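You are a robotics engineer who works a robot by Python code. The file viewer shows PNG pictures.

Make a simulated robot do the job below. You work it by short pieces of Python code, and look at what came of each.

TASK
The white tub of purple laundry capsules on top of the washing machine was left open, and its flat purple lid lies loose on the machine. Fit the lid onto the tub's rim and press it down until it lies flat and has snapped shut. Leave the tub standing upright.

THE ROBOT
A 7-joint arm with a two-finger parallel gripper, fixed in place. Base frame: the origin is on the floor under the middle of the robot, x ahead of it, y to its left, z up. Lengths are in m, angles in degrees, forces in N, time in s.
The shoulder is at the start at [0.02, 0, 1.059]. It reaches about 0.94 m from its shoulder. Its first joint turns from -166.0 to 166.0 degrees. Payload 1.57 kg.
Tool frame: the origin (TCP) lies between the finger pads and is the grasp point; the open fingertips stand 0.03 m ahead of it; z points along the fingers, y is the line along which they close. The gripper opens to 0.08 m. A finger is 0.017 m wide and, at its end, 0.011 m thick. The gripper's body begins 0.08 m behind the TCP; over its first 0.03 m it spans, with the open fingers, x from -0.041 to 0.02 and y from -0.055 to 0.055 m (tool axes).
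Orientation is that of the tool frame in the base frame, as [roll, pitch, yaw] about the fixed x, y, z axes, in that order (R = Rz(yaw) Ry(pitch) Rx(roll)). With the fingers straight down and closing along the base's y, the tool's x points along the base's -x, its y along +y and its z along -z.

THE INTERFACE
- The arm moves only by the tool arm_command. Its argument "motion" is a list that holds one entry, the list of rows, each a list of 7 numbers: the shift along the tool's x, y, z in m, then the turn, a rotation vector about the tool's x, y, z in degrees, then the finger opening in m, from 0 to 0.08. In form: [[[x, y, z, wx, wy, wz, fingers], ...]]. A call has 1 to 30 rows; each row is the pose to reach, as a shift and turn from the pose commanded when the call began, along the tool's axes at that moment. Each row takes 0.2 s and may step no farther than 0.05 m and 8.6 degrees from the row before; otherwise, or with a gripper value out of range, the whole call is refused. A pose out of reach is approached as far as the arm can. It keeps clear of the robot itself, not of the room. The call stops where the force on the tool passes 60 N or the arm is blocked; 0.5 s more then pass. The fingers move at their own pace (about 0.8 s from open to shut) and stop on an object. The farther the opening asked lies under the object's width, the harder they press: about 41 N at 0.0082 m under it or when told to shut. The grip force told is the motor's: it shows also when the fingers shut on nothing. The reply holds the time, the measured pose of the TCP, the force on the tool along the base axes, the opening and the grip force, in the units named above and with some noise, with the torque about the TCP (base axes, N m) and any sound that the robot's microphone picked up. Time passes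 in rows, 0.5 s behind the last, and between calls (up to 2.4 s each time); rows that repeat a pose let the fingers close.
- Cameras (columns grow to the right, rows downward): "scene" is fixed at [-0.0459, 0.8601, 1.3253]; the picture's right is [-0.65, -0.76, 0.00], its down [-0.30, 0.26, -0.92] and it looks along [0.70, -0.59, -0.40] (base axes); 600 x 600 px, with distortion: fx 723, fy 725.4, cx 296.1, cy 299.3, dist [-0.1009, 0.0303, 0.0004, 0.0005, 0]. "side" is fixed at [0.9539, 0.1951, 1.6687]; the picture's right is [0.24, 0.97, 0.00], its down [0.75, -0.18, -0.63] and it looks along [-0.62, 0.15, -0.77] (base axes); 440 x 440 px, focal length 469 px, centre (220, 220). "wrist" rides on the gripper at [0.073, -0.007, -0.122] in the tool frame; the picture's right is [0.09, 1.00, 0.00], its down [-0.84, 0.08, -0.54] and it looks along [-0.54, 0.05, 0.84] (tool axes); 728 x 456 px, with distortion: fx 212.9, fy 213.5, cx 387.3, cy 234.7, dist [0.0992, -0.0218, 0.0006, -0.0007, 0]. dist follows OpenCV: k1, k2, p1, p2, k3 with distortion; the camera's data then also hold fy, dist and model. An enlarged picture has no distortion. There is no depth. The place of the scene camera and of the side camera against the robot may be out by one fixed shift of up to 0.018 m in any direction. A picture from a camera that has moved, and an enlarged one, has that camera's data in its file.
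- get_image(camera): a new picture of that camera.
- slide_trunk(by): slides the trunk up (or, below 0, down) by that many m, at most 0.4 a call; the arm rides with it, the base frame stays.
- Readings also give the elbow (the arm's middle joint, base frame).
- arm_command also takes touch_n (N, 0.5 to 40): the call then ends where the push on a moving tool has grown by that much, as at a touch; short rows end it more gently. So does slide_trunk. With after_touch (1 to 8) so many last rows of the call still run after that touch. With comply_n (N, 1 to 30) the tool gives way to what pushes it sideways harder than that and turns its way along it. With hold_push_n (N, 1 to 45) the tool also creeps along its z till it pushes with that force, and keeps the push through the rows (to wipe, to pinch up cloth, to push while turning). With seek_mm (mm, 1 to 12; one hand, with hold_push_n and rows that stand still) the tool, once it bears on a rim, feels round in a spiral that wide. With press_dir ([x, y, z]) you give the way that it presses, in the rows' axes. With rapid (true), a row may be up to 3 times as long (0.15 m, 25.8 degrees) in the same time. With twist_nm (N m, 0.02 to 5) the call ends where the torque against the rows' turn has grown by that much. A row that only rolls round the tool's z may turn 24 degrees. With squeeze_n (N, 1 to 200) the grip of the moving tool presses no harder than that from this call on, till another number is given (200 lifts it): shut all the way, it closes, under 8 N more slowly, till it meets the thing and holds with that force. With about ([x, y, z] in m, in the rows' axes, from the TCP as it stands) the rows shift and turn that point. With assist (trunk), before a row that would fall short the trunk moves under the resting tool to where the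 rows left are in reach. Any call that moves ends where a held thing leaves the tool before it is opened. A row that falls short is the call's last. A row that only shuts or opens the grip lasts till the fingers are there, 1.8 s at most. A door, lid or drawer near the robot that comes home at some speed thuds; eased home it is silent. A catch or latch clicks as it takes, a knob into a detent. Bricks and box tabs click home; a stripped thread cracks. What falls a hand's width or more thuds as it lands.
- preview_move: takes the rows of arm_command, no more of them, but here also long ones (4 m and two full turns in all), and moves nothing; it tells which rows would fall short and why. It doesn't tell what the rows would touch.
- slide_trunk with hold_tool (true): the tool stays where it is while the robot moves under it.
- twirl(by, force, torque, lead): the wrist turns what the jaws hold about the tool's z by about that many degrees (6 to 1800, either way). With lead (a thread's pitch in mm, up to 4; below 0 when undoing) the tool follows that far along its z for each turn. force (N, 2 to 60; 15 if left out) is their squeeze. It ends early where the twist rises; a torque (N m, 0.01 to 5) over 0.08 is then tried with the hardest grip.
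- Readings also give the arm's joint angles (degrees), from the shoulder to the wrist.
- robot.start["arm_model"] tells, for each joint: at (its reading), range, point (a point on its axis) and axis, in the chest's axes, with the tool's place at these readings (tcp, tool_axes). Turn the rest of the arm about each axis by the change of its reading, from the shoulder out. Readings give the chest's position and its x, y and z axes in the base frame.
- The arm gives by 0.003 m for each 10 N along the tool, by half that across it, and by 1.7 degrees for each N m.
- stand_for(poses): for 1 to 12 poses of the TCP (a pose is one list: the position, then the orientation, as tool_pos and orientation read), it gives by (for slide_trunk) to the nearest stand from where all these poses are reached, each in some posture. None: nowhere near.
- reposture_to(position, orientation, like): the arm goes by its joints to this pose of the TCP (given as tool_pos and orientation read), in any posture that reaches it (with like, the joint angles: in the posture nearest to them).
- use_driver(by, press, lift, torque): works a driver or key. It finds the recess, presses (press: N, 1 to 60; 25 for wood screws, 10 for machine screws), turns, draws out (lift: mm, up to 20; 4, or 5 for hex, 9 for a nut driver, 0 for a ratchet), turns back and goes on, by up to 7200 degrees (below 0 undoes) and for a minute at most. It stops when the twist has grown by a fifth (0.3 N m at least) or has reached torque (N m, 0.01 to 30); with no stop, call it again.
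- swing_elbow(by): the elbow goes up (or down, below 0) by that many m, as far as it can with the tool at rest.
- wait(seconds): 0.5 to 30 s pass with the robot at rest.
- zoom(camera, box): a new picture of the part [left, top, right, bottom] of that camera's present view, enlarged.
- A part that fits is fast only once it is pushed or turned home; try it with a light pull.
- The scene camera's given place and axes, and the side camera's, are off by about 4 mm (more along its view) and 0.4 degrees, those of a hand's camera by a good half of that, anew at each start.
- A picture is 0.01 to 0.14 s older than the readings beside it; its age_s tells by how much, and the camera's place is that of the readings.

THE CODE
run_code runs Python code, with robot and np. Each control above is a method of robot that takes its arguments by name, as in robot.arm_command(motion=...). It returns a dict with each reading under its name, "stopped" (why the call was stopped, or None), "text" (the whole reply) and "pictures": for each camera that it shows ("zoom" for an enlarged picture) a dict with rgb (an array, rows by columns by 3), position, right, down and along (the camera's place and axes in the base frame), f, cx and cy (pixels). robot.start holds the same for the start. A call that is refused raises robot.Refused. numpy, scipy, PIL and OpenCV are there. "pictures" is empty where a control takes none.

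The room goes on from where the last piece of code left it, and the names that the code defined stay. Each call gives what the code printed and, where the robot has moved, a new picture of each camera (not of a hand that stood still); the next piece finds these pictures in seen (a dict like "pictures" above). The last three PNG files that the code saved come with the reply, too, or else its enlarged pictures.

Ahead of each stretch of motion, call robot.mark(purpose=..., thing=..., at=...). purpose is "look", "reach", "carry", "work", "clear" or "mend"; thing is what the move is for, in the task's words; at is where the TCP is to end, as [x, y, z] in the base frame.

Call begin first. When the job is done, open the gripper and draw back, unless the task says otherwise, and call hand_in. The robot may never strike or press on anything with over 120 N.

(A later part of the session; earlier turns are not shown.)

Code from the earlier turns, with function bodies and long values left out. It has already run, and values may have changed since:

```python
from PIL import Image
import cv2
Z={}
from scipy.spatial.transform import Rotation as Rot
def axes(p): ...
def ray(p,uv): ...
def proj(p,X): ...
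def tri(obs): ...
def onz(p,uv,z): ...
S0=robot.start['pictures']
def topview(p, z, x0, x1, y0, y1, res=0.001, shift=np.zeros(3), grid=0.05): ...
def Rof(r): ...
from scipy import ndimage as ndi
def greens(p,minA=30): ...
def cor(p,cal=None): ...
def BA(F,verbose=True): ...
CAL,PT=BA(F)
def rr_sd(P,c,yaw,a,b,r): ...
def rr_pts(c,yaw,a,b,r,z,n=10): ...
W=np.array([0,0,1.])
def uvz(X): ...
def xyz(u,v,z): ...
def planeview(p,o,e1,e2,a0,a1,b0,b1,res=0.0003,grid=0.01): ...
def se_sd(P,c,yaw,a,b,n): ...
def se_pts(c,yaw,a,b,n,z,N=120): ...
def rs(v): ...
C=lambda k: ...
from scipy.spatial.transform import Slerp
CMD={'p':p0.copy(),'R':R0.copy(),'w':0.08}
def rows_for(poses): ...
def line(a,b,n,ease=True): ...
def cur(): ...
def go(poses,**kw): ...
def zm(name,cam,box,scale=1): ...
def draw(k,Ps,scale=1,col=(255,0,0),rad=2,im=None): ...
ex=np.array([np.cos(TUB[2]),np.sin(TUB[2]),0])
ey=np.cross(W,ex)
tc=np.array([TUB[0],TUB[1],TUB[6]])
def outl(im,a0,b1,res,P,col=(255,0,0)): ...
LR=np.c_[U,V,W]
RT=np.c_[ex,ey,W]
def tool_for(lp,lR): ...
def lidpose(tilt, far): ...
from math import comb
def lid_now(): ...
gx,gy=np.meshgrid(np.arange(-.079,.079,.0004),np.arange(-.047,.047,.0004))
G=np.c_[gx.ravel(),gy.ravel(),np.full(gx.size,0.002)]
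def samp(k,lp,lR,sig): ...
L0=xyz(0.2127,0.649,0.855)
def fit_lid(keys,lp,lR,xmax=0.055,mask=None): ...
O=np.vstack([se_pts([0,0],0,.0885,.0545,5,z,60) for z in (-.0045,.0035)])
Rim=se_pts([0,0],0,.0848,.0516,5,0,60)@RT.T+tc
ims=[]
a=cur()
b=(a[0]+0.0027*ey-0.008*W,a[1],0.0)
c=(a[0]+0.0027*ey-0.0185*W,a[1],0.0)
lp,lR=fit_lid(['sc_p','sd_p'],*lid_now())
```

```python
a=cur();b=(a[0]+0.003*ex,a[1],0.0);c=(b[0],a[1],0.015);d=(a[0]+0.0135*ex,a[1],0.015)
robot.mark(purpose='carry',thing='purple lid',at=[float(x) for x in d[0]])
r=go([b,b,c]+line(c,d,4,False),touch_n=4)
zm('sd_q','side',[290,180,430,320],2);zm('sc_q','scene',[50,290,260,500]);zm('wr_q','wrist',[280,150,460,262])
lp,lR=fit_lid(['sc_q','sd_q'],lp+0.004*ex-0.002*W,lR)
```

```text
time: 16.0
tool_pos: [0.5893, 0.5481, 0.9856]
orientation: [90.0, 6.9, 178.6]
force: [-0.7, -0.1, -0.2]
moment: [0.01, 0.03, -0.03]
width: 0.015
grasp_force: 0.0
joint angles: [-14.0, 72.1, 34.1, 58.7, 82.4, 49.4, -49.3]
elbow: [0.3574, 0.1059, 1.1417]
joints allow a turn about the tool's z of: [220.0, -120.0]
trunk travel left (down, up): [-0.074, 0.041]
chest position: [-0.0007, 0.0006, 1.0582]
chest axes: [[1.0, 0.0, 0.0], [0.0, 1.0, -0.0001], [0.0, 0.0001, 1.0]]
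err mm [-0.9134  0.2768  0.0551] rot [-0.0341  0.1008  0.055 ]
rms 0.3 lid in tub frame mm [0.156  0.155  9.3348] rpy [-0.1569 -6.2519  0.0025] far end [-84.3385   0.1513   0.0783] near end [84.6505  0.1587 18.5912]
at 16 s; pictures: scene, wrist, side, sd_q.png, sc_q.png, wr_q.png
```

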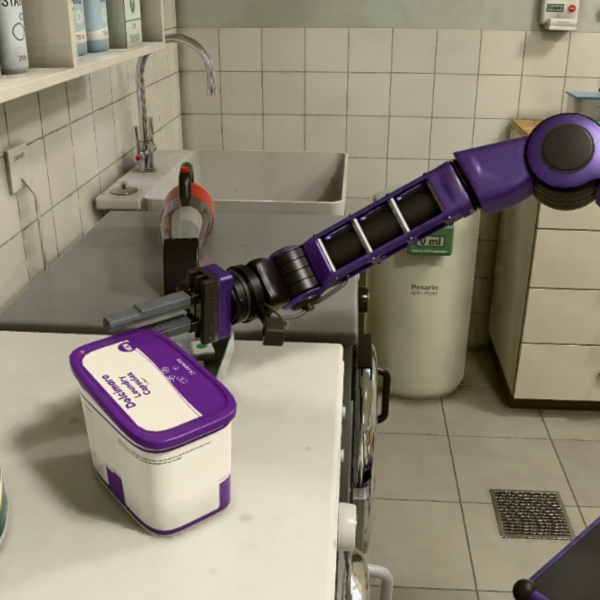

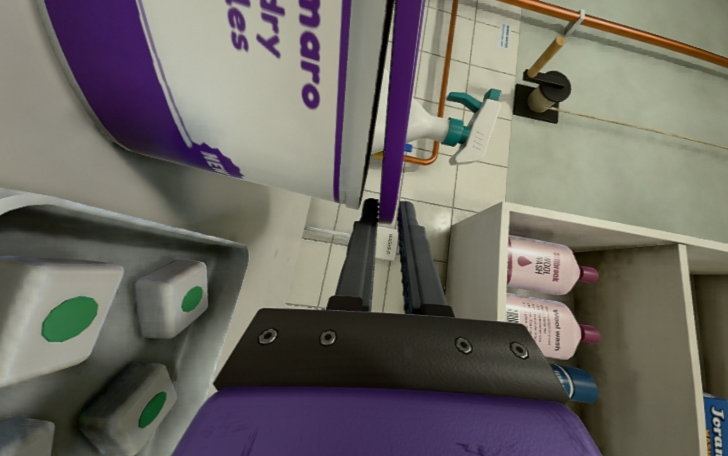

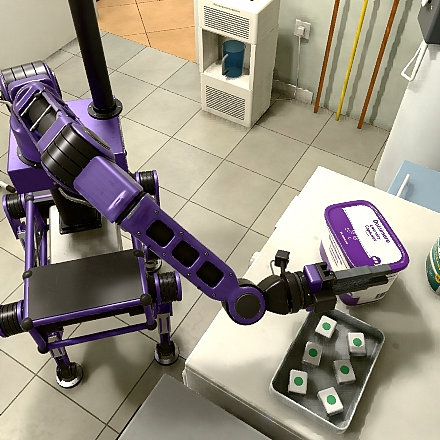

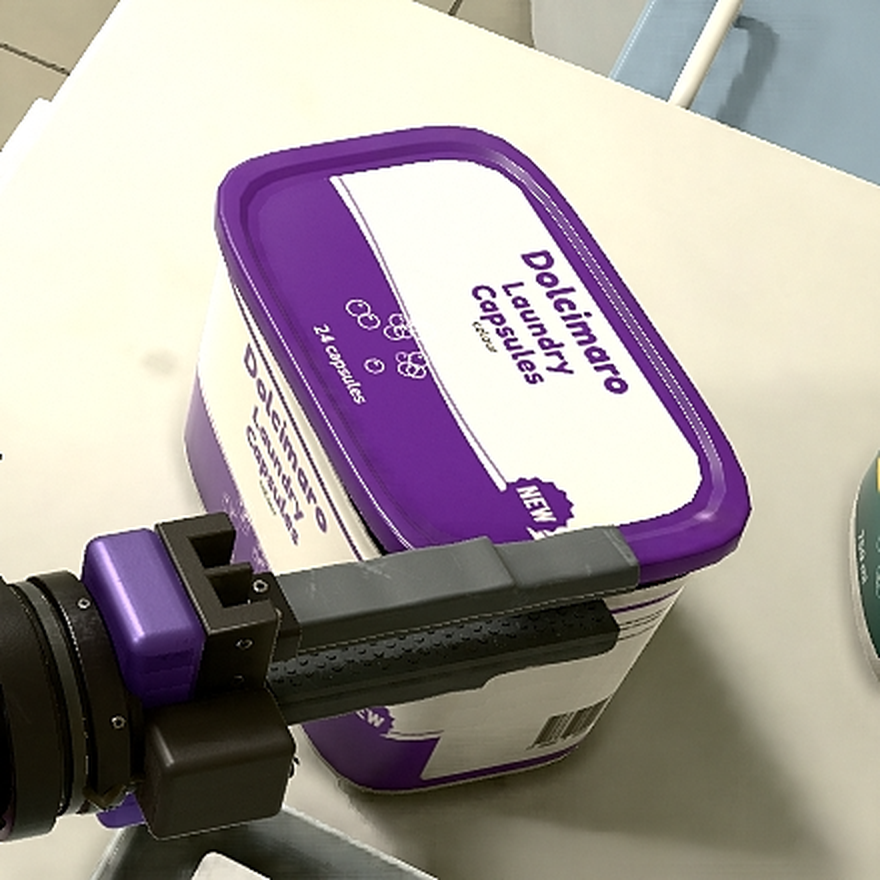

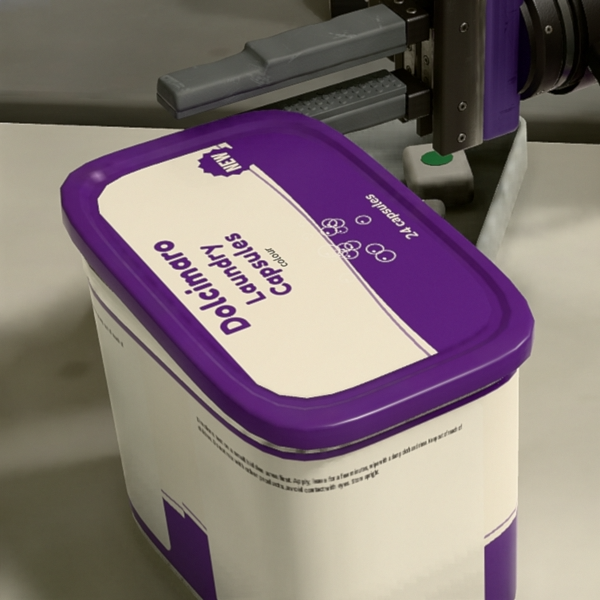

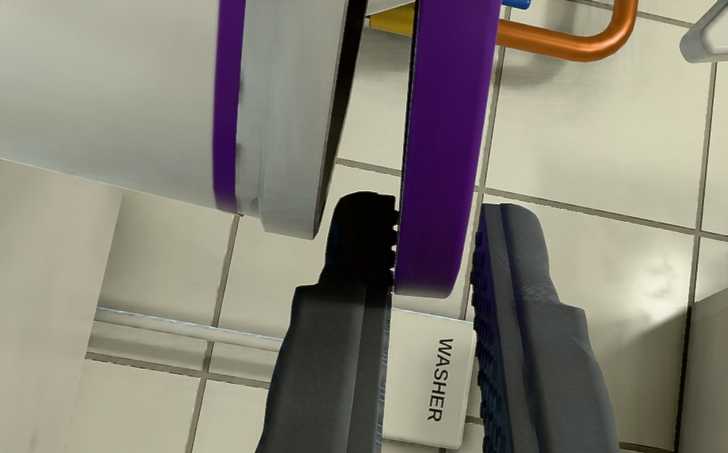

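```python
a=cur();b=(a[0]+0.0008*ex-0.003*W,a[1],0.015);c=(a[0]+0.0008*ex-0.017*W,a[1],0.015);d=(a[0]+0.012*ex-0.018*W,a[1],0.015)
robot.mark(purpose='carry',thing='purple lid',at=[float(x) for x in d[0]])
r=go([b]+line(b,c,5,False)+line(c,d,3,False),touch_n=3)
zm('sd_r','side',[290,180,430,320],2);zm('sc_r','scene',[50,290,260,500]);zm('wr_r','wrist',[180,0,590,256])
lp,lR=fit_lid(['sc_r','sd_r'],tc+0.001*W,RT)
```

```text
time: 18.2
tool_pos: [0.5998, 0.5481, 0.9687]
orientation: [90.0, 6.9, 178.7]
force: [0.9, 0.7, -0.8]
moment: [0.02, 0.02, -0.01]
width: 0.015
grasp_force: 0.0
joint angles: [-15.3, 75.6, 33.0, 53.4, 80.7, 50.8, -47.2]
elbow: [0.3581, 0.1133, 1.1203]
joints allow a turn about the tool's z of: [220.0, -130.0]
trunk travel left (down, up): [-0.074, 0.041]
chest position: [-0.0007, 0.0007, 1.0582]
chest axes: [[1.0, 0.0, 0.0], [0.0, 1.0, -0.0002], [0.0, 0.0002, 1.0]]
err mm [-2.4109  0.5191  1.1551] rot [-0.0341  0.1008  0.155 ]
rms 0.23 lid in tub frame mm [ 0.3074 -0.1098  1.5393] rpy [-0.058   0.0725  0.1971] far end [-84.6921  -0.4022   1.6468] near end [85.3068  0.1826  1.4318]
at 18 s; pictures: scene, wrist, side, sd_r.png, sc_r.png, wr_r.png
```

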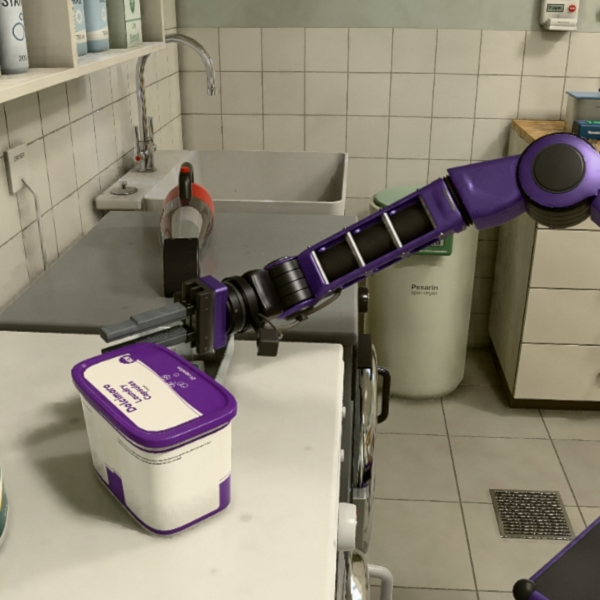

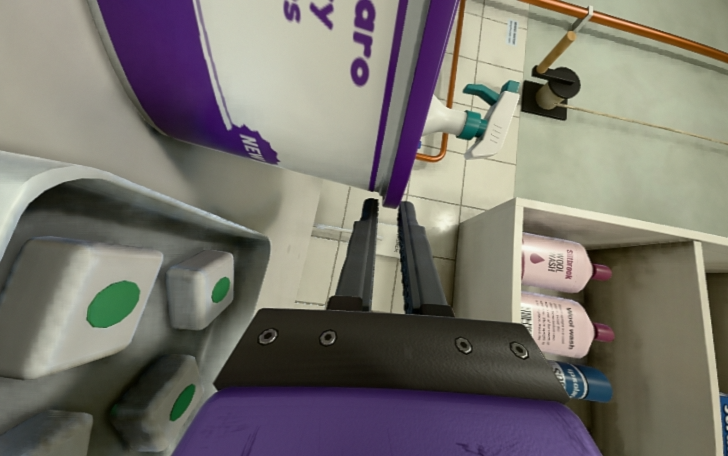

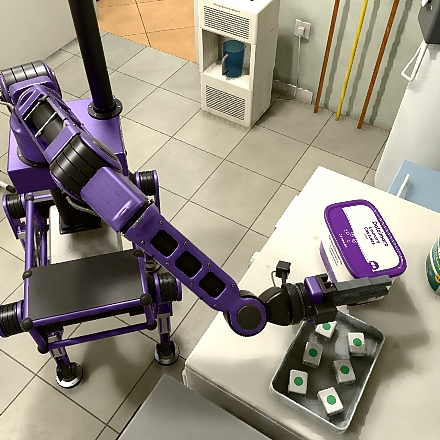

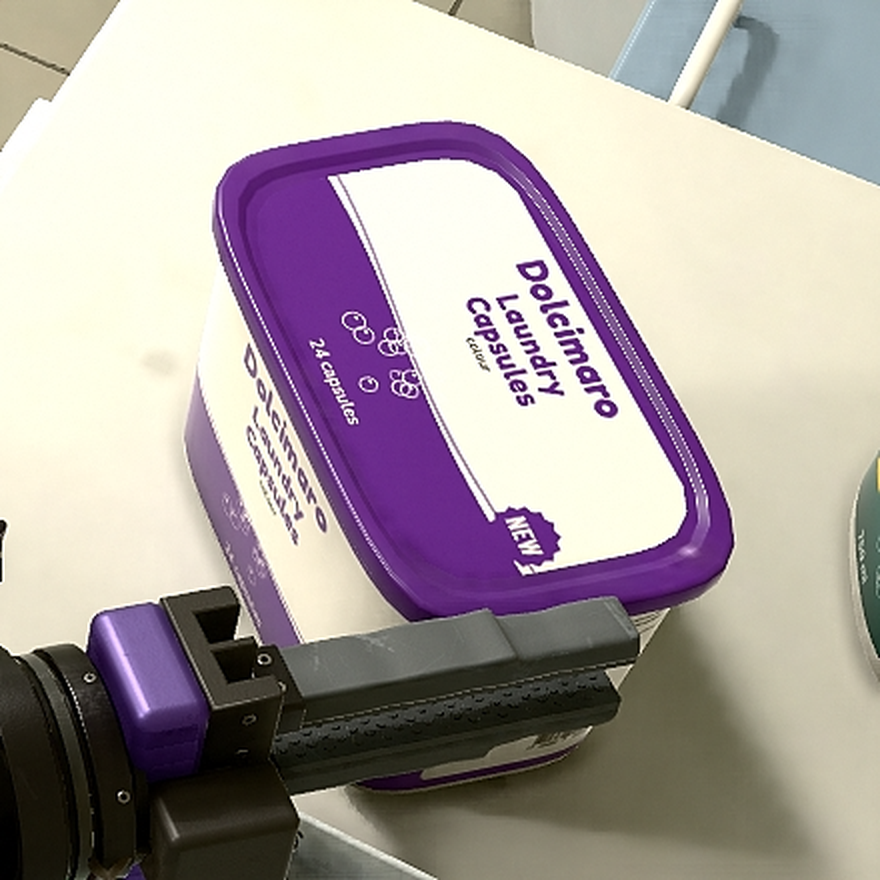

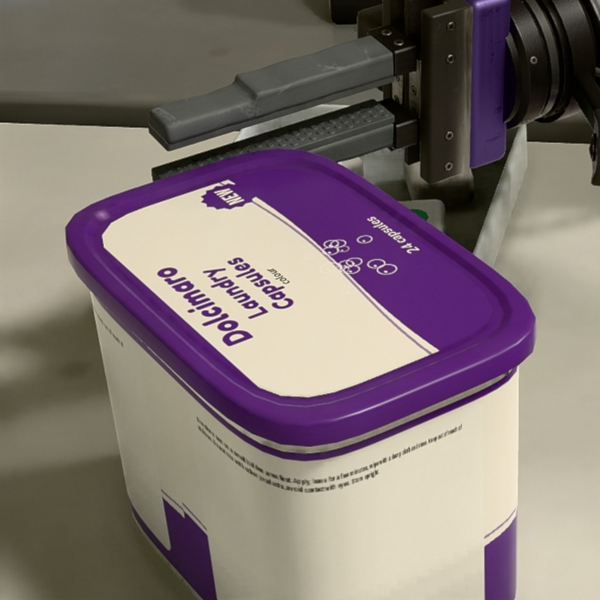

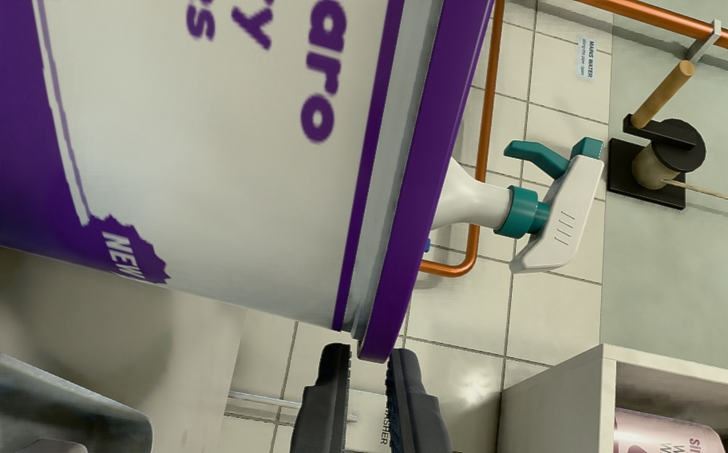

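```python
def Rpress(az,pitch):
    h=np.array([np.cos(np.radians(az)),np.sin(np.radians(az)),0]);c,s=np.cos(np.radians(pitch)),np.sin(np.radians(pitch))
    z=c*h-s*W;y=s*h+c*W;return np.c_[np.cross(y,z),y,z]
RPp=Rpress(65,60);TIP=np.array([0,-0.007,0.03])
a=cur();t0=a[0]+a[1]@TIP;t1=tc+0.016*W
ctrl=np.array([t0,t0+0.012*ex+0.05*W,t0+0.085*W-0.02*ex,t1+0.055*W,t1])
sl=Slerp([0,1],Rot.from_matrix([a[1],RPp]));path=[];N=16
for i in range(1,N+1):
    t=i/N;t=0.4*t+0.6*t*t*(3-2*t)
    p=sum(comb(4,k)*t**k*(1-t)**(4-k)*ctrl[k] for k in range(5))
    f=np.clip((t-0.1)/0.85,0,1);Rr=sl(f).as_matrix()
    path.append((p-Rr@TIP,Rr,0.015 if i<5 else 0.0));print(i,1000*RT.T@(p-tc))
pv=robot.preview_move(motion=[rows_for(path+[(path[-1][0]-0.035*W,RPp,0.0)])])['text'];print(pv)
if 'every row is in reach' in pv:
    robot.mark(purpose='reach',thing='purple lid',at=[float(x) for x in path[-1][0]])
    r=go(path)
    zm('sd_s','side',[290,180,430,320],2);zm('sc_s','scene',[50,290,260,500])
```

```text
1 [107.9438   1.8521   2.7689]
2 [108.7953   1.8493  11.1031]
3 [108.4074   1.8375  20.7989]
4 [105.9806   1.8063  31.0439]
5 [100.8975   1.7428  40.9712]
6 [92.8601  1.6356 49.7199]
7 [81.987   1.4785 56.5117]
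8 [68.8477  1.2735 60.7296]
9 [54.4101  1.0325 61.9908]
10 [39.9038  0.7761 60.1986]
11 [26.6111  0.5294 55.568 ]
12 [15.6263  0.3173 48.6201]
13 [ 7.6312  0.1577 40.1451]
14 [ 2.7459  0.0576 31.1383]
15 [ 0.506   0.0107 22.7135]
16 [ 0.  0. 16.]
every row is in reach
time: 21.9
tool_pos: [0.4915, 0.571, 1.011]
orientation: [150.0, 0.3, 155.3]
force: [-0.6, 0.1, 0.1]
moment: [0.0, -0.03, 0.0]
width: 0.0
grasp_force: 30.7
joint angles: [-57.7, 48.3, -19.6, 60.9, 32.2, 46.7, 55.7]
elbow: [0.1847, 0.2402, 1.27]
joints allow a turn about the tool's z of: [130.0, -260.0]
trunk travel left (down, up): [-0.074, 0.041]
chest position: [-0.0007, 0.0006, 1.0582]
chest axes: [[1.0, 0.0, 0.0001], [0.0, 1.0, 0.0001], [-0.0001, -0.0001, 1.0]]
err mm [-1.8452  1.2437  1.4188] rot [-0.1261 -0.2722  0.3   ]
at 22 s; pictures: scene, wrist, side, sd_s.png, sc_s.png
```

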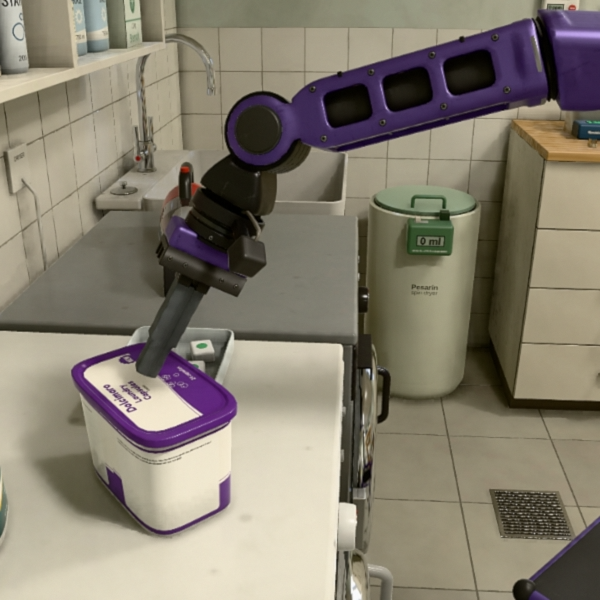

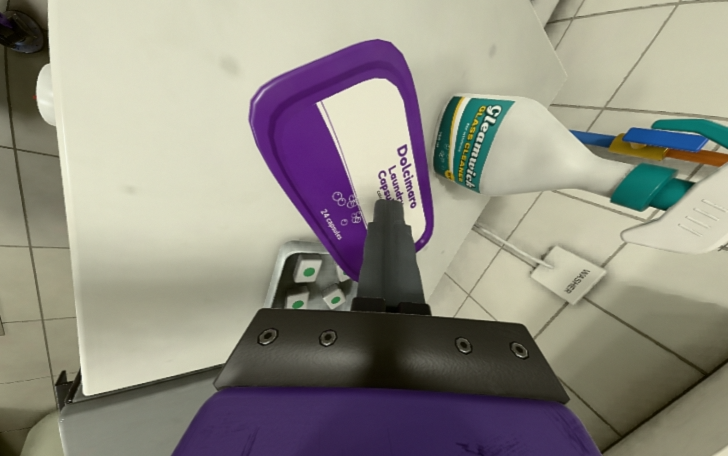

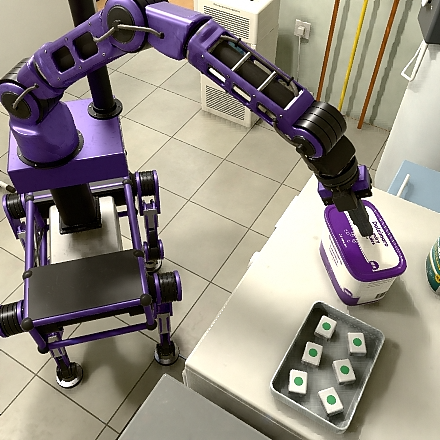

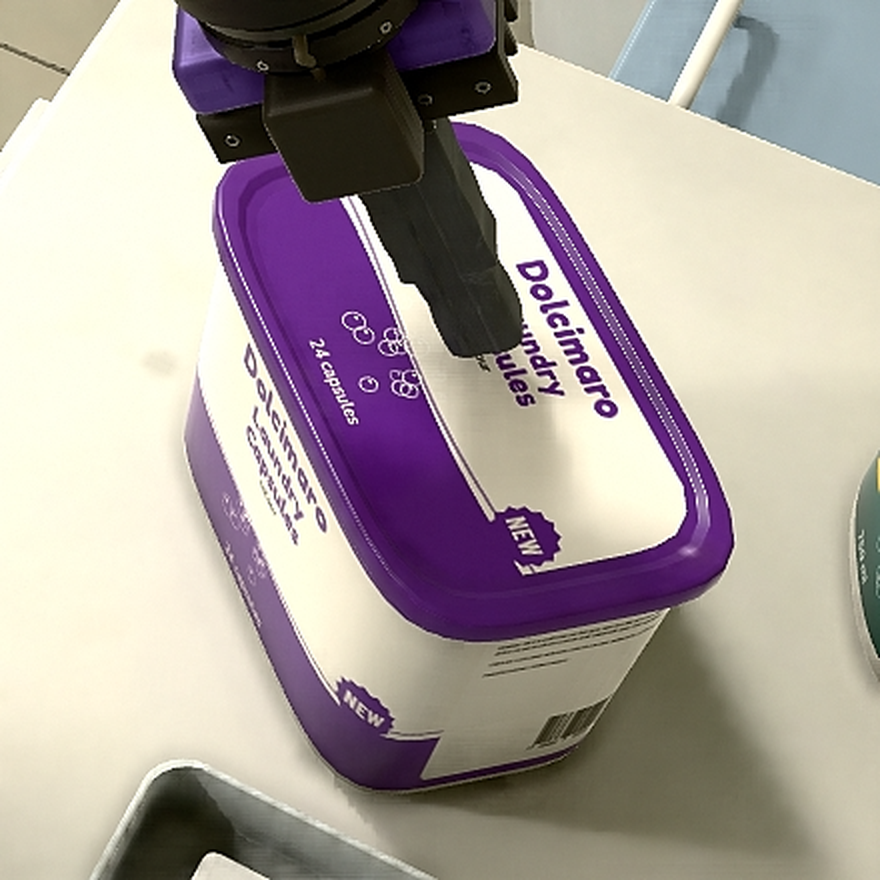

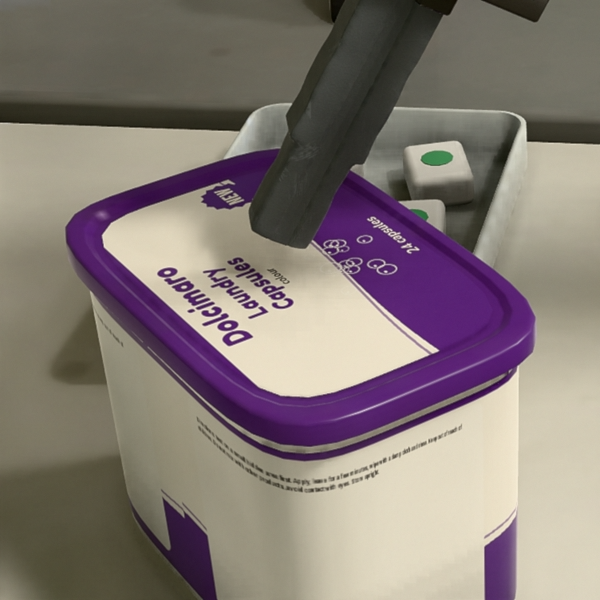

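```python
h=np.array([np.cos(np.radians(65)),np.sin(np.radians(65)),0])
a=cur();b=(a[0]-0.010*W+[0.001,0,0],a[1],0.0);c=(b[0]-0.016*W+0.002*h,a[1],0.0)
robot.mark(purpose='work',thing='purple lid',at=[float(x) for x in c[0]])
r=go(line(a,b,3,False)+line(b,c,14,False),touch_n=18)
zm('sd_t','side',[290,180,430,320],2);zm('sc_t','scene',[50,290,260,500])
```

```text
time: 25.6
tool_pos: [0.4946, 0.5713, 1.0009]
orientation: [149.6, 0.0, 155.5]
force: [-1.2, -1.1, 4.3]
moment: [-0.01, 0.01, 0.03]
width: 0.0
grasp_force: 30.6
joint angles: [-57.2, 48.9, -18.8, 61.4, 32.5, 45.4, 55.0]
elbow: [0.19, 0.241, 1.2714]
joints allow a turn about the tool's z of: [130.0, -260.0]
trunk travel left (down, up): [-0.074, 0.041]
chest position: [-0.0009, 0.0004, 1.058]
chest axes: [[1.0, 0.0, 0.0003], [0.0, 1.0, 0.0003], [-0.0003, -0.0003, 1.0]]
heard: snap
stopped in row 16: the force on the tool changed by as much as was asked; the commanded pose now lies on the row's line, as far along as the tool got
err mm [-0.5904 -0.2689 17.3188] rot [ 0.3633 -0.1675  0.5   ]
at 26 s; pictures: scene, wrist, side, sd_t.png, sc_t.png
```

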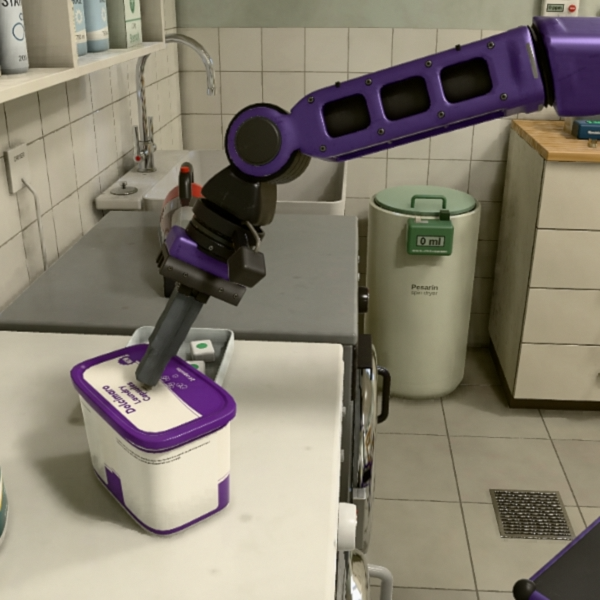

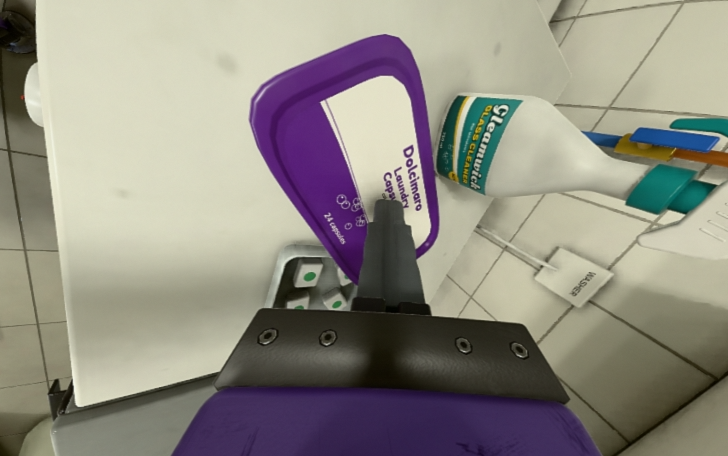

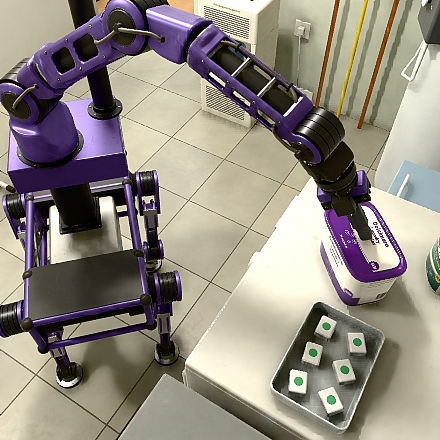

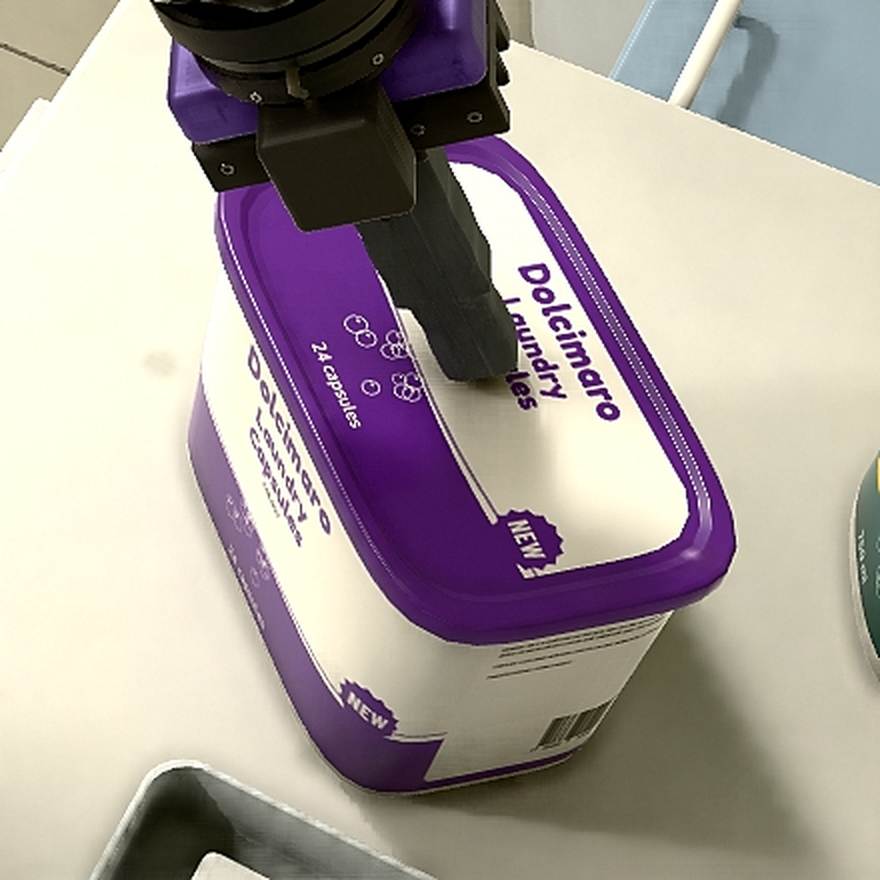

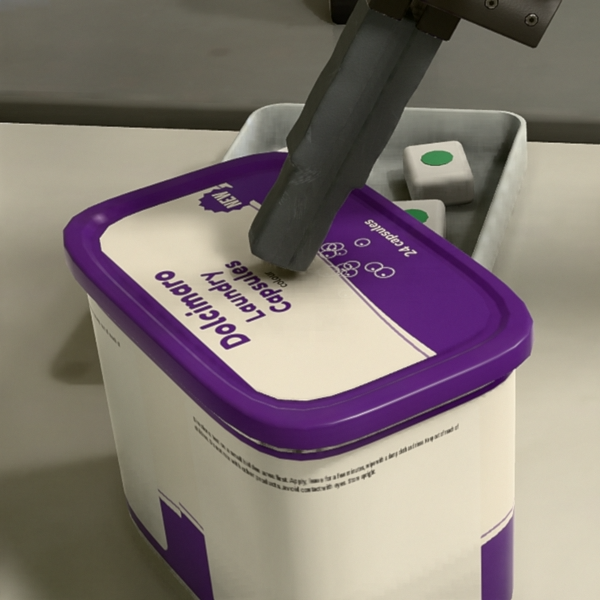

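```python
def dark(k,lp,lR):
    uv=proj(C(k),G@lR.T+lp);im=Z[k]['rgb'].astype(float)
    m=ndi.binary_dilation(ndi.binary_opening((im.max(2)<110)&(np.abs(im[...,2]-im[...,1])<14),iterations=3),iterations=14)
    return (ndi.map_coordinates(m.astype(float),[uv[:,1],uv[:,0]],order=0)>0).reshape(gx.shape)
mk=~(dark('sc_t',lp,lR)|dark('sd_t',lp,lR));print(mk.mean())
_=fit_lid(['sc_r','sd_r'],lp,lR,0.079,mk)
lp2,lR2=fit_lid(['sc_t','sd_t'],lp,lR,0.079,mk)
zm('sc_e1','scene',[130,385,240,495]);zm('sc_e2','scene',[60,350,170,460]);zm('sd_e','side',[335,245,415,325],2)
```

```text
0.4890492862914086
rms 0.144 lid in tub frame mm [ 0.3652 -0.11    1.4756] rpy [0.0722 0.1359 0.2064] far end [-84.634   -0.4162   1.6772] near end [85.3644  0.1961  1.2739]
rms 0.512 lid in tub frame mm [0.8056 0.7459 0.2711] rpy [0.0569 0.1726 0.2848] far end [-84.193    0.3233   0.5271] near end [85.8041  1.1685  0.015 ]
at 26 s; pictures: sc_e1.png, sc_e2.png, sd_e.png
```

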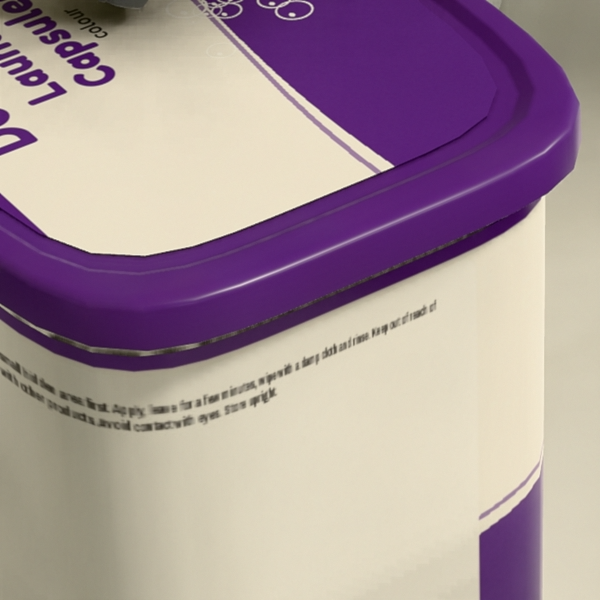

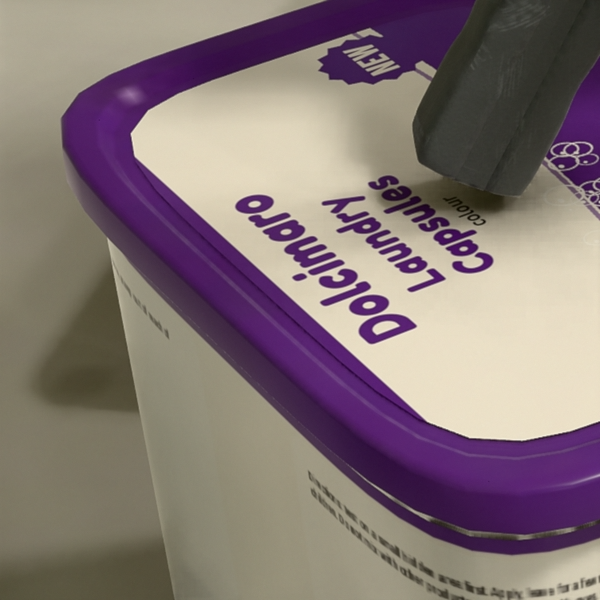

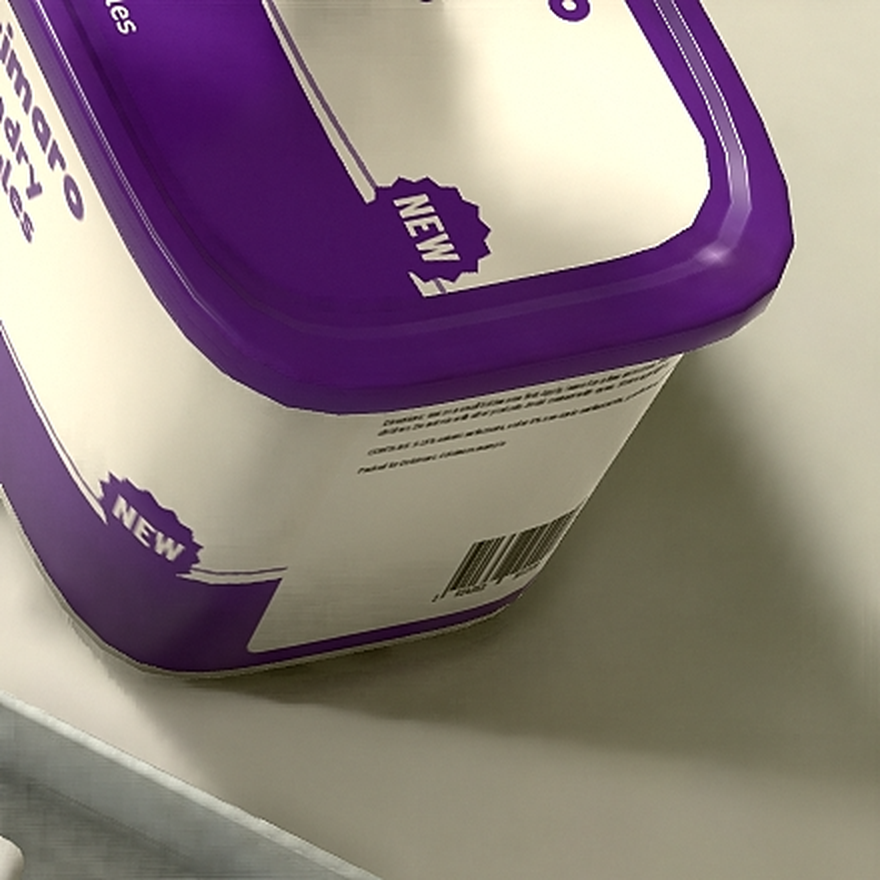

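```python
a=cur();b=(a[0]+0.012*W,a[1],0.0);c=(a[0]+0.06*W-0.03*h,a[1],0.0)
robot.mark(purpose='clear',thing='purple lid',at=[float(x) for x in c[0]])
r=go(line(a,b,2,False)+line(b,c,4,False))
zm('sd_u','side',[290,180,430,320],2);zm('sc_u','scene',[50,290,260,500])
mk=~(dark('sc_u',lp,lR)|dark('sd_u',lp,lR));print(mk.mean())
_=fit_lid(['sc_r','sd_r'],lp,lR,0.079,mk)
lp3,lR3=fit_lid(['sc_u','sd_u'],lp2,lR2,0.079,mk)
```

```text
time: 27.3
tool_pos: [0.4808, 0.5434, 1.0586]
orientation: [149.8, 0.0, 155.4]
force: [0.1, 0.2, 1.2]
moment: [0.0, 0.04, -0.03]
width: 0.0
grasp_force: 30.3
joint angles: [-57.8, 41.0, -19.9, 65.9, 30.5, 48.8, 55.4]
elbow: [0.1683, 0.2172, 1.3111]
joints allow a turn about the tool's z of: [130.0, -270.0]
trunk travel left (down, up): [-0.074, 0.041]
chest position: [-0.0007, 0.0006, 1.0581]
chest axes: [[1.0, 0.0, 0.0], [0.0, 1.0, 0.0], [0.0, 0.0, 1.0]]
err mm [-1.1215 -0.7108 -2.3   ] rot [-0.1819  0.0831 -0.1   ]
0.8797091300834904
rms 0.136 lid in tub frame mm [ 0.3613 -0.1053  1.5558] rpy [-0.0791  0.1918  0.2222] far end [-84.6376  -0.435    1.8403] near end [85.3602  0.2244  1.2714]
rms 0.191 lid in tub frame mm [0.8212 0.7112 0.3516] rpy [-0.0608  0.2032  0.3259] far end [-84.1769   0.2277   0.653 ] near end [85.8193  1.1948  0.0501]
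at 27 s; pictures: scene, wrist, side, sd_u.png, sc_u.png
```

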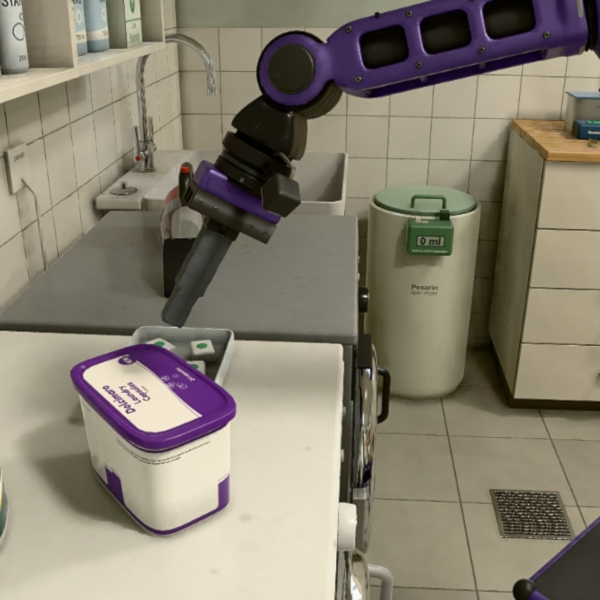

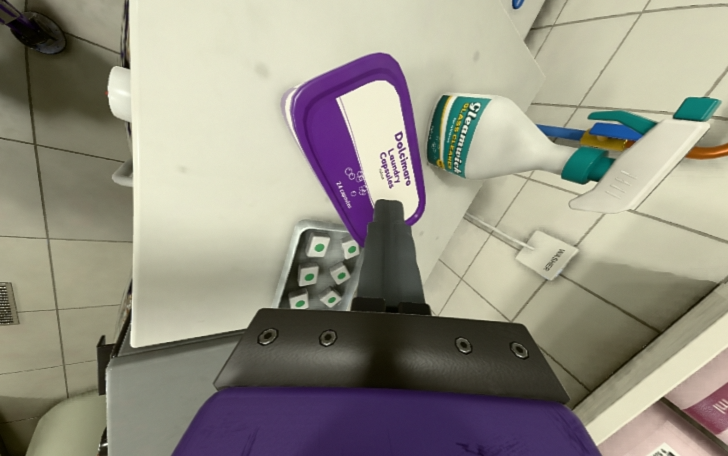

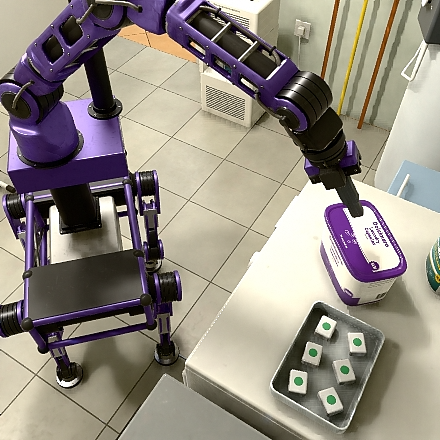

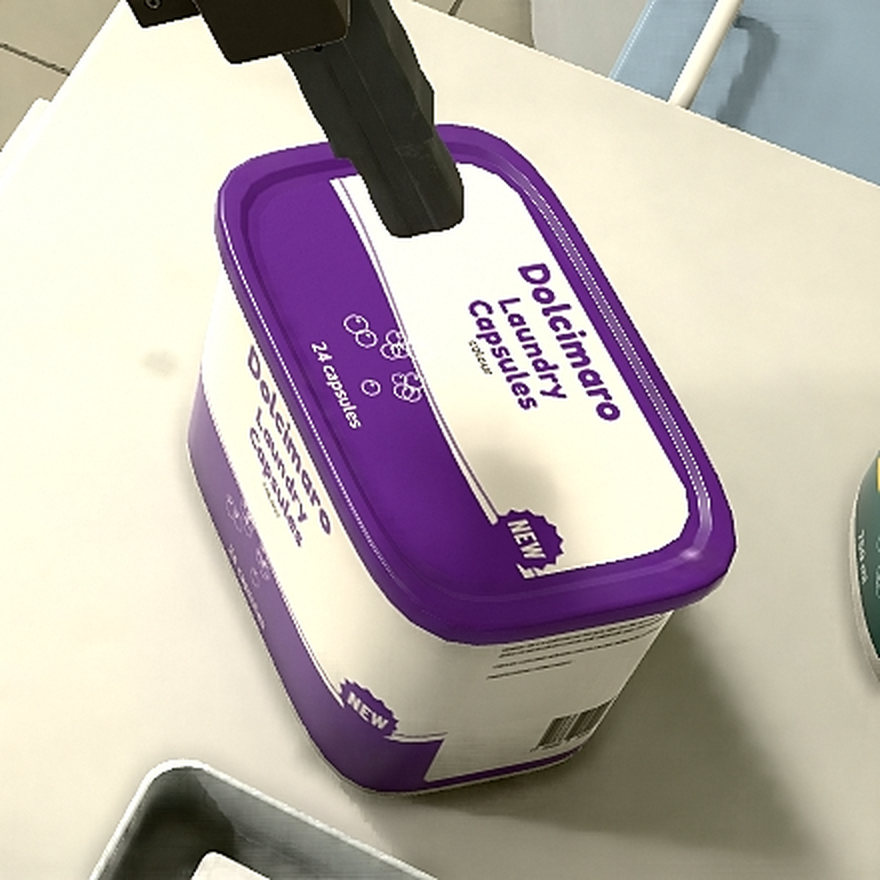

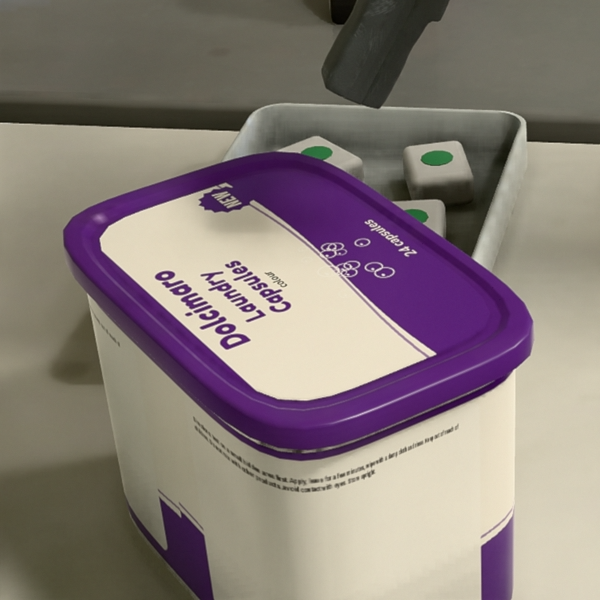

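```python
a=cur();c=(a[0]+0.06*W-0.13*h,a[1],0.08)
robot.mark(purpose='clear',thing='purple lid',at=[float(x) for x in c[0]])
r=go(line(a,c,7))
zm('sd_v','side',[290,180,430,320],2);zm('sc_v','scene',[50,320,270,540])
lp4,lR4=fit_lid(['sc_v','sd_v'],lp3,lR3,0.079,mk)
```

```text
time: 29.1
tool_pos: [0.4255, 0.4251, 1.1177]
orientation: [149.7, -0.1, 155.3]
force: [-0.1, 0.2, -0.2]
moment: [0.0, 0.0, 0.03]
width: 0.0798
grasp_force: 0.0
joint angles: [-58.9, 17.8, -21.1, 92.2, 26.5, 45.8, 50.6]
elbow: [0.1047, 0.1152, 1.393]
joints allow a turn about the tool's z of: [130.0, -280.0]
trunk travel left (down, up): [-0.074, 0.041]
chest position: [-0.0006, 0.0007, 1.0581]
chest axes: [[1.0, 0.0, -0.0001], [0.0, 1.0, -0.0001], [0.0001, 0.0001, 1.0]]
err mm [-1.4811 -1.1908 -3.2   ] rot [-0.0493  0.1326 -0.1999]
rms 0.137 lid in tub frame mm [0.8195 0.6814 0.3626] rpy [-0.0874  0.1913  0.2711] far end [-84.1791   0.2792   0.6465] near end [85.8181  1.0835  0.0788]
at 29 s; pictures: scene, wrist, side, sd_v.png, sc_v.png
```

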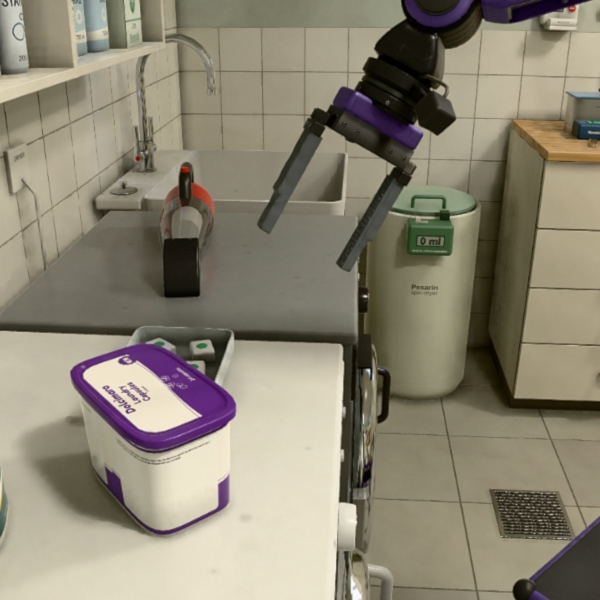

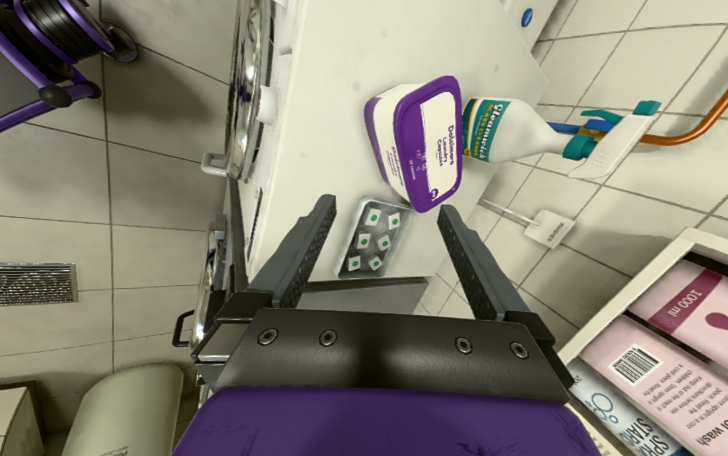

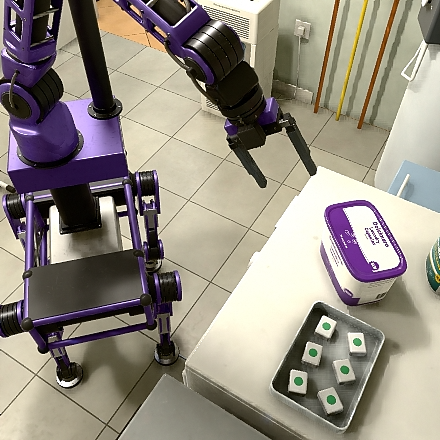

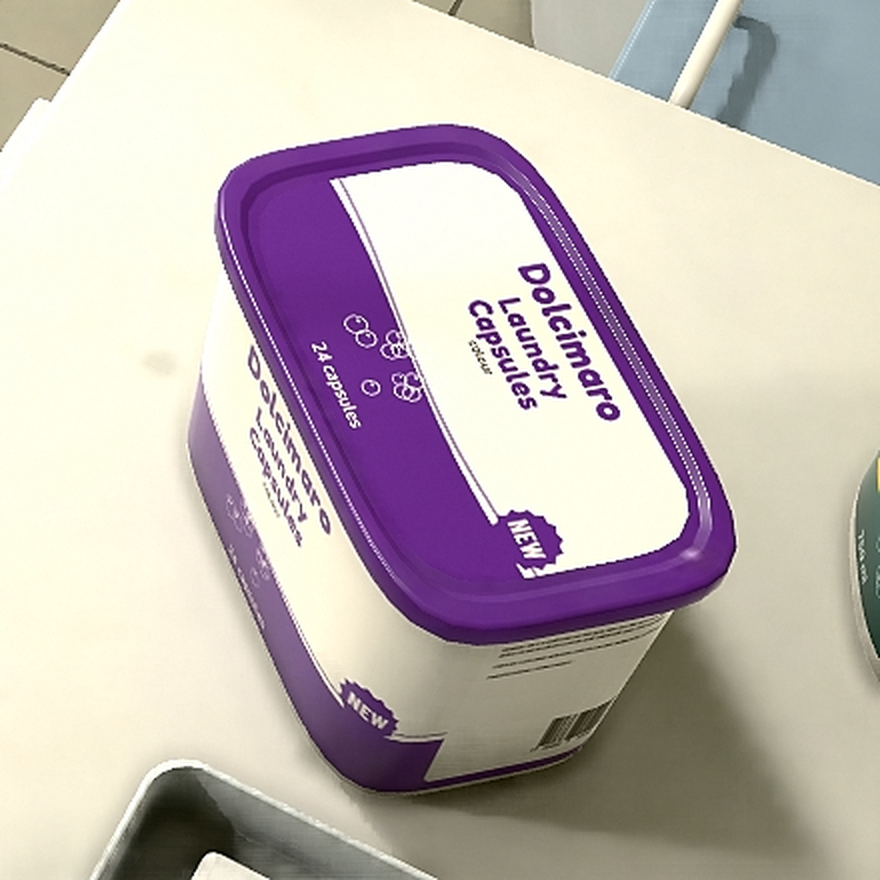

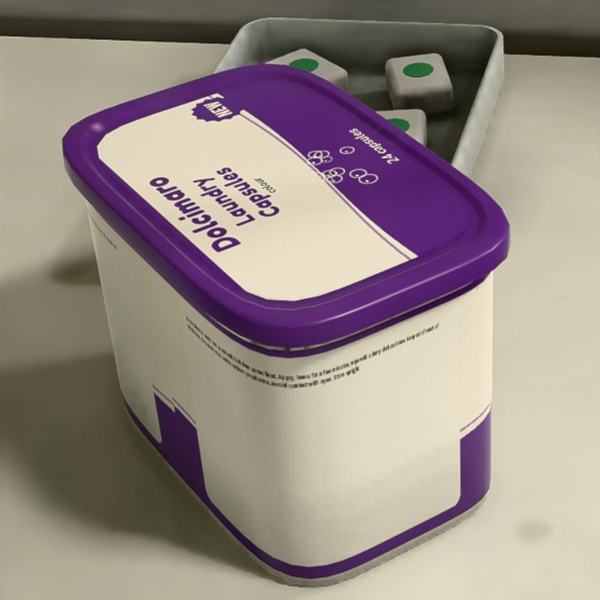

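```python
zm('sd_tray2','side',[265,300,395,430])
print(np.array(greens(Z['sd_tray2']))[:,:2]-np.array(greens(Z['sd_tray']))[:,:2])
Image.fromarray(np.hstack([cv2.resize(np.dstack([seen[k]['rgb'][...,1],S0[k]['rgb'][...,1],S0[k]['rgb'][...,1]]),(700,700)) for k in ('scene','side')])).save('diff.png')
```

```text
[[-0.0158 -0.0161]
 [-0.101  -0.0192]
 [-0.1276  0.0195]
 [-0.0964 -0.0149]
 [ 0.0248  0.045 ]
 [ 0.0292  0.0987]]
at 29 s; pictures: sd_tray2.png, diff.png
```

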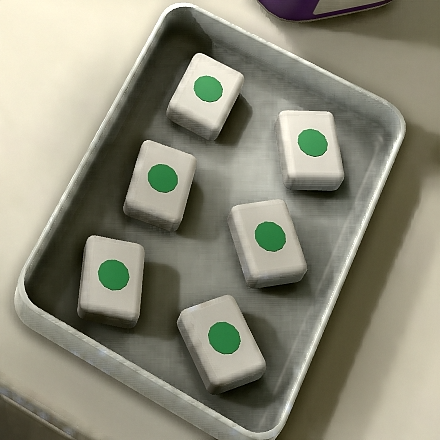

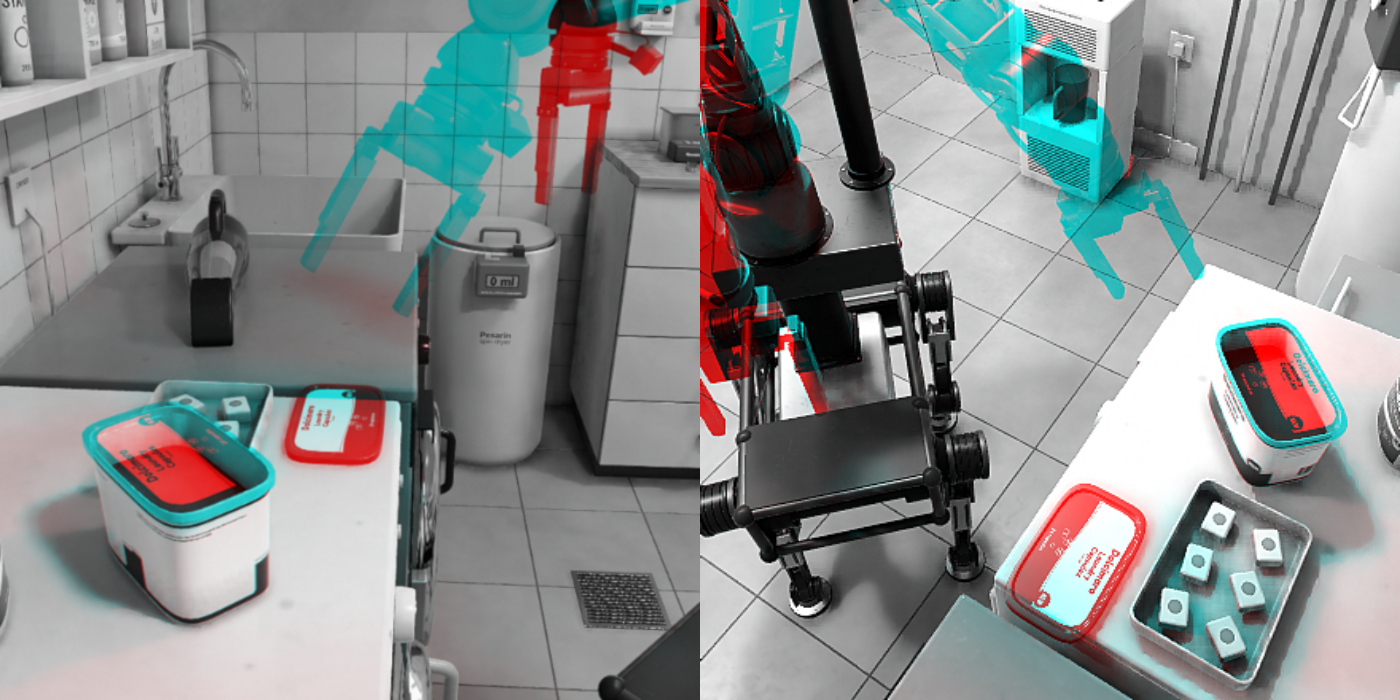

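Request:
hand_in()

```text
Handed in.
```

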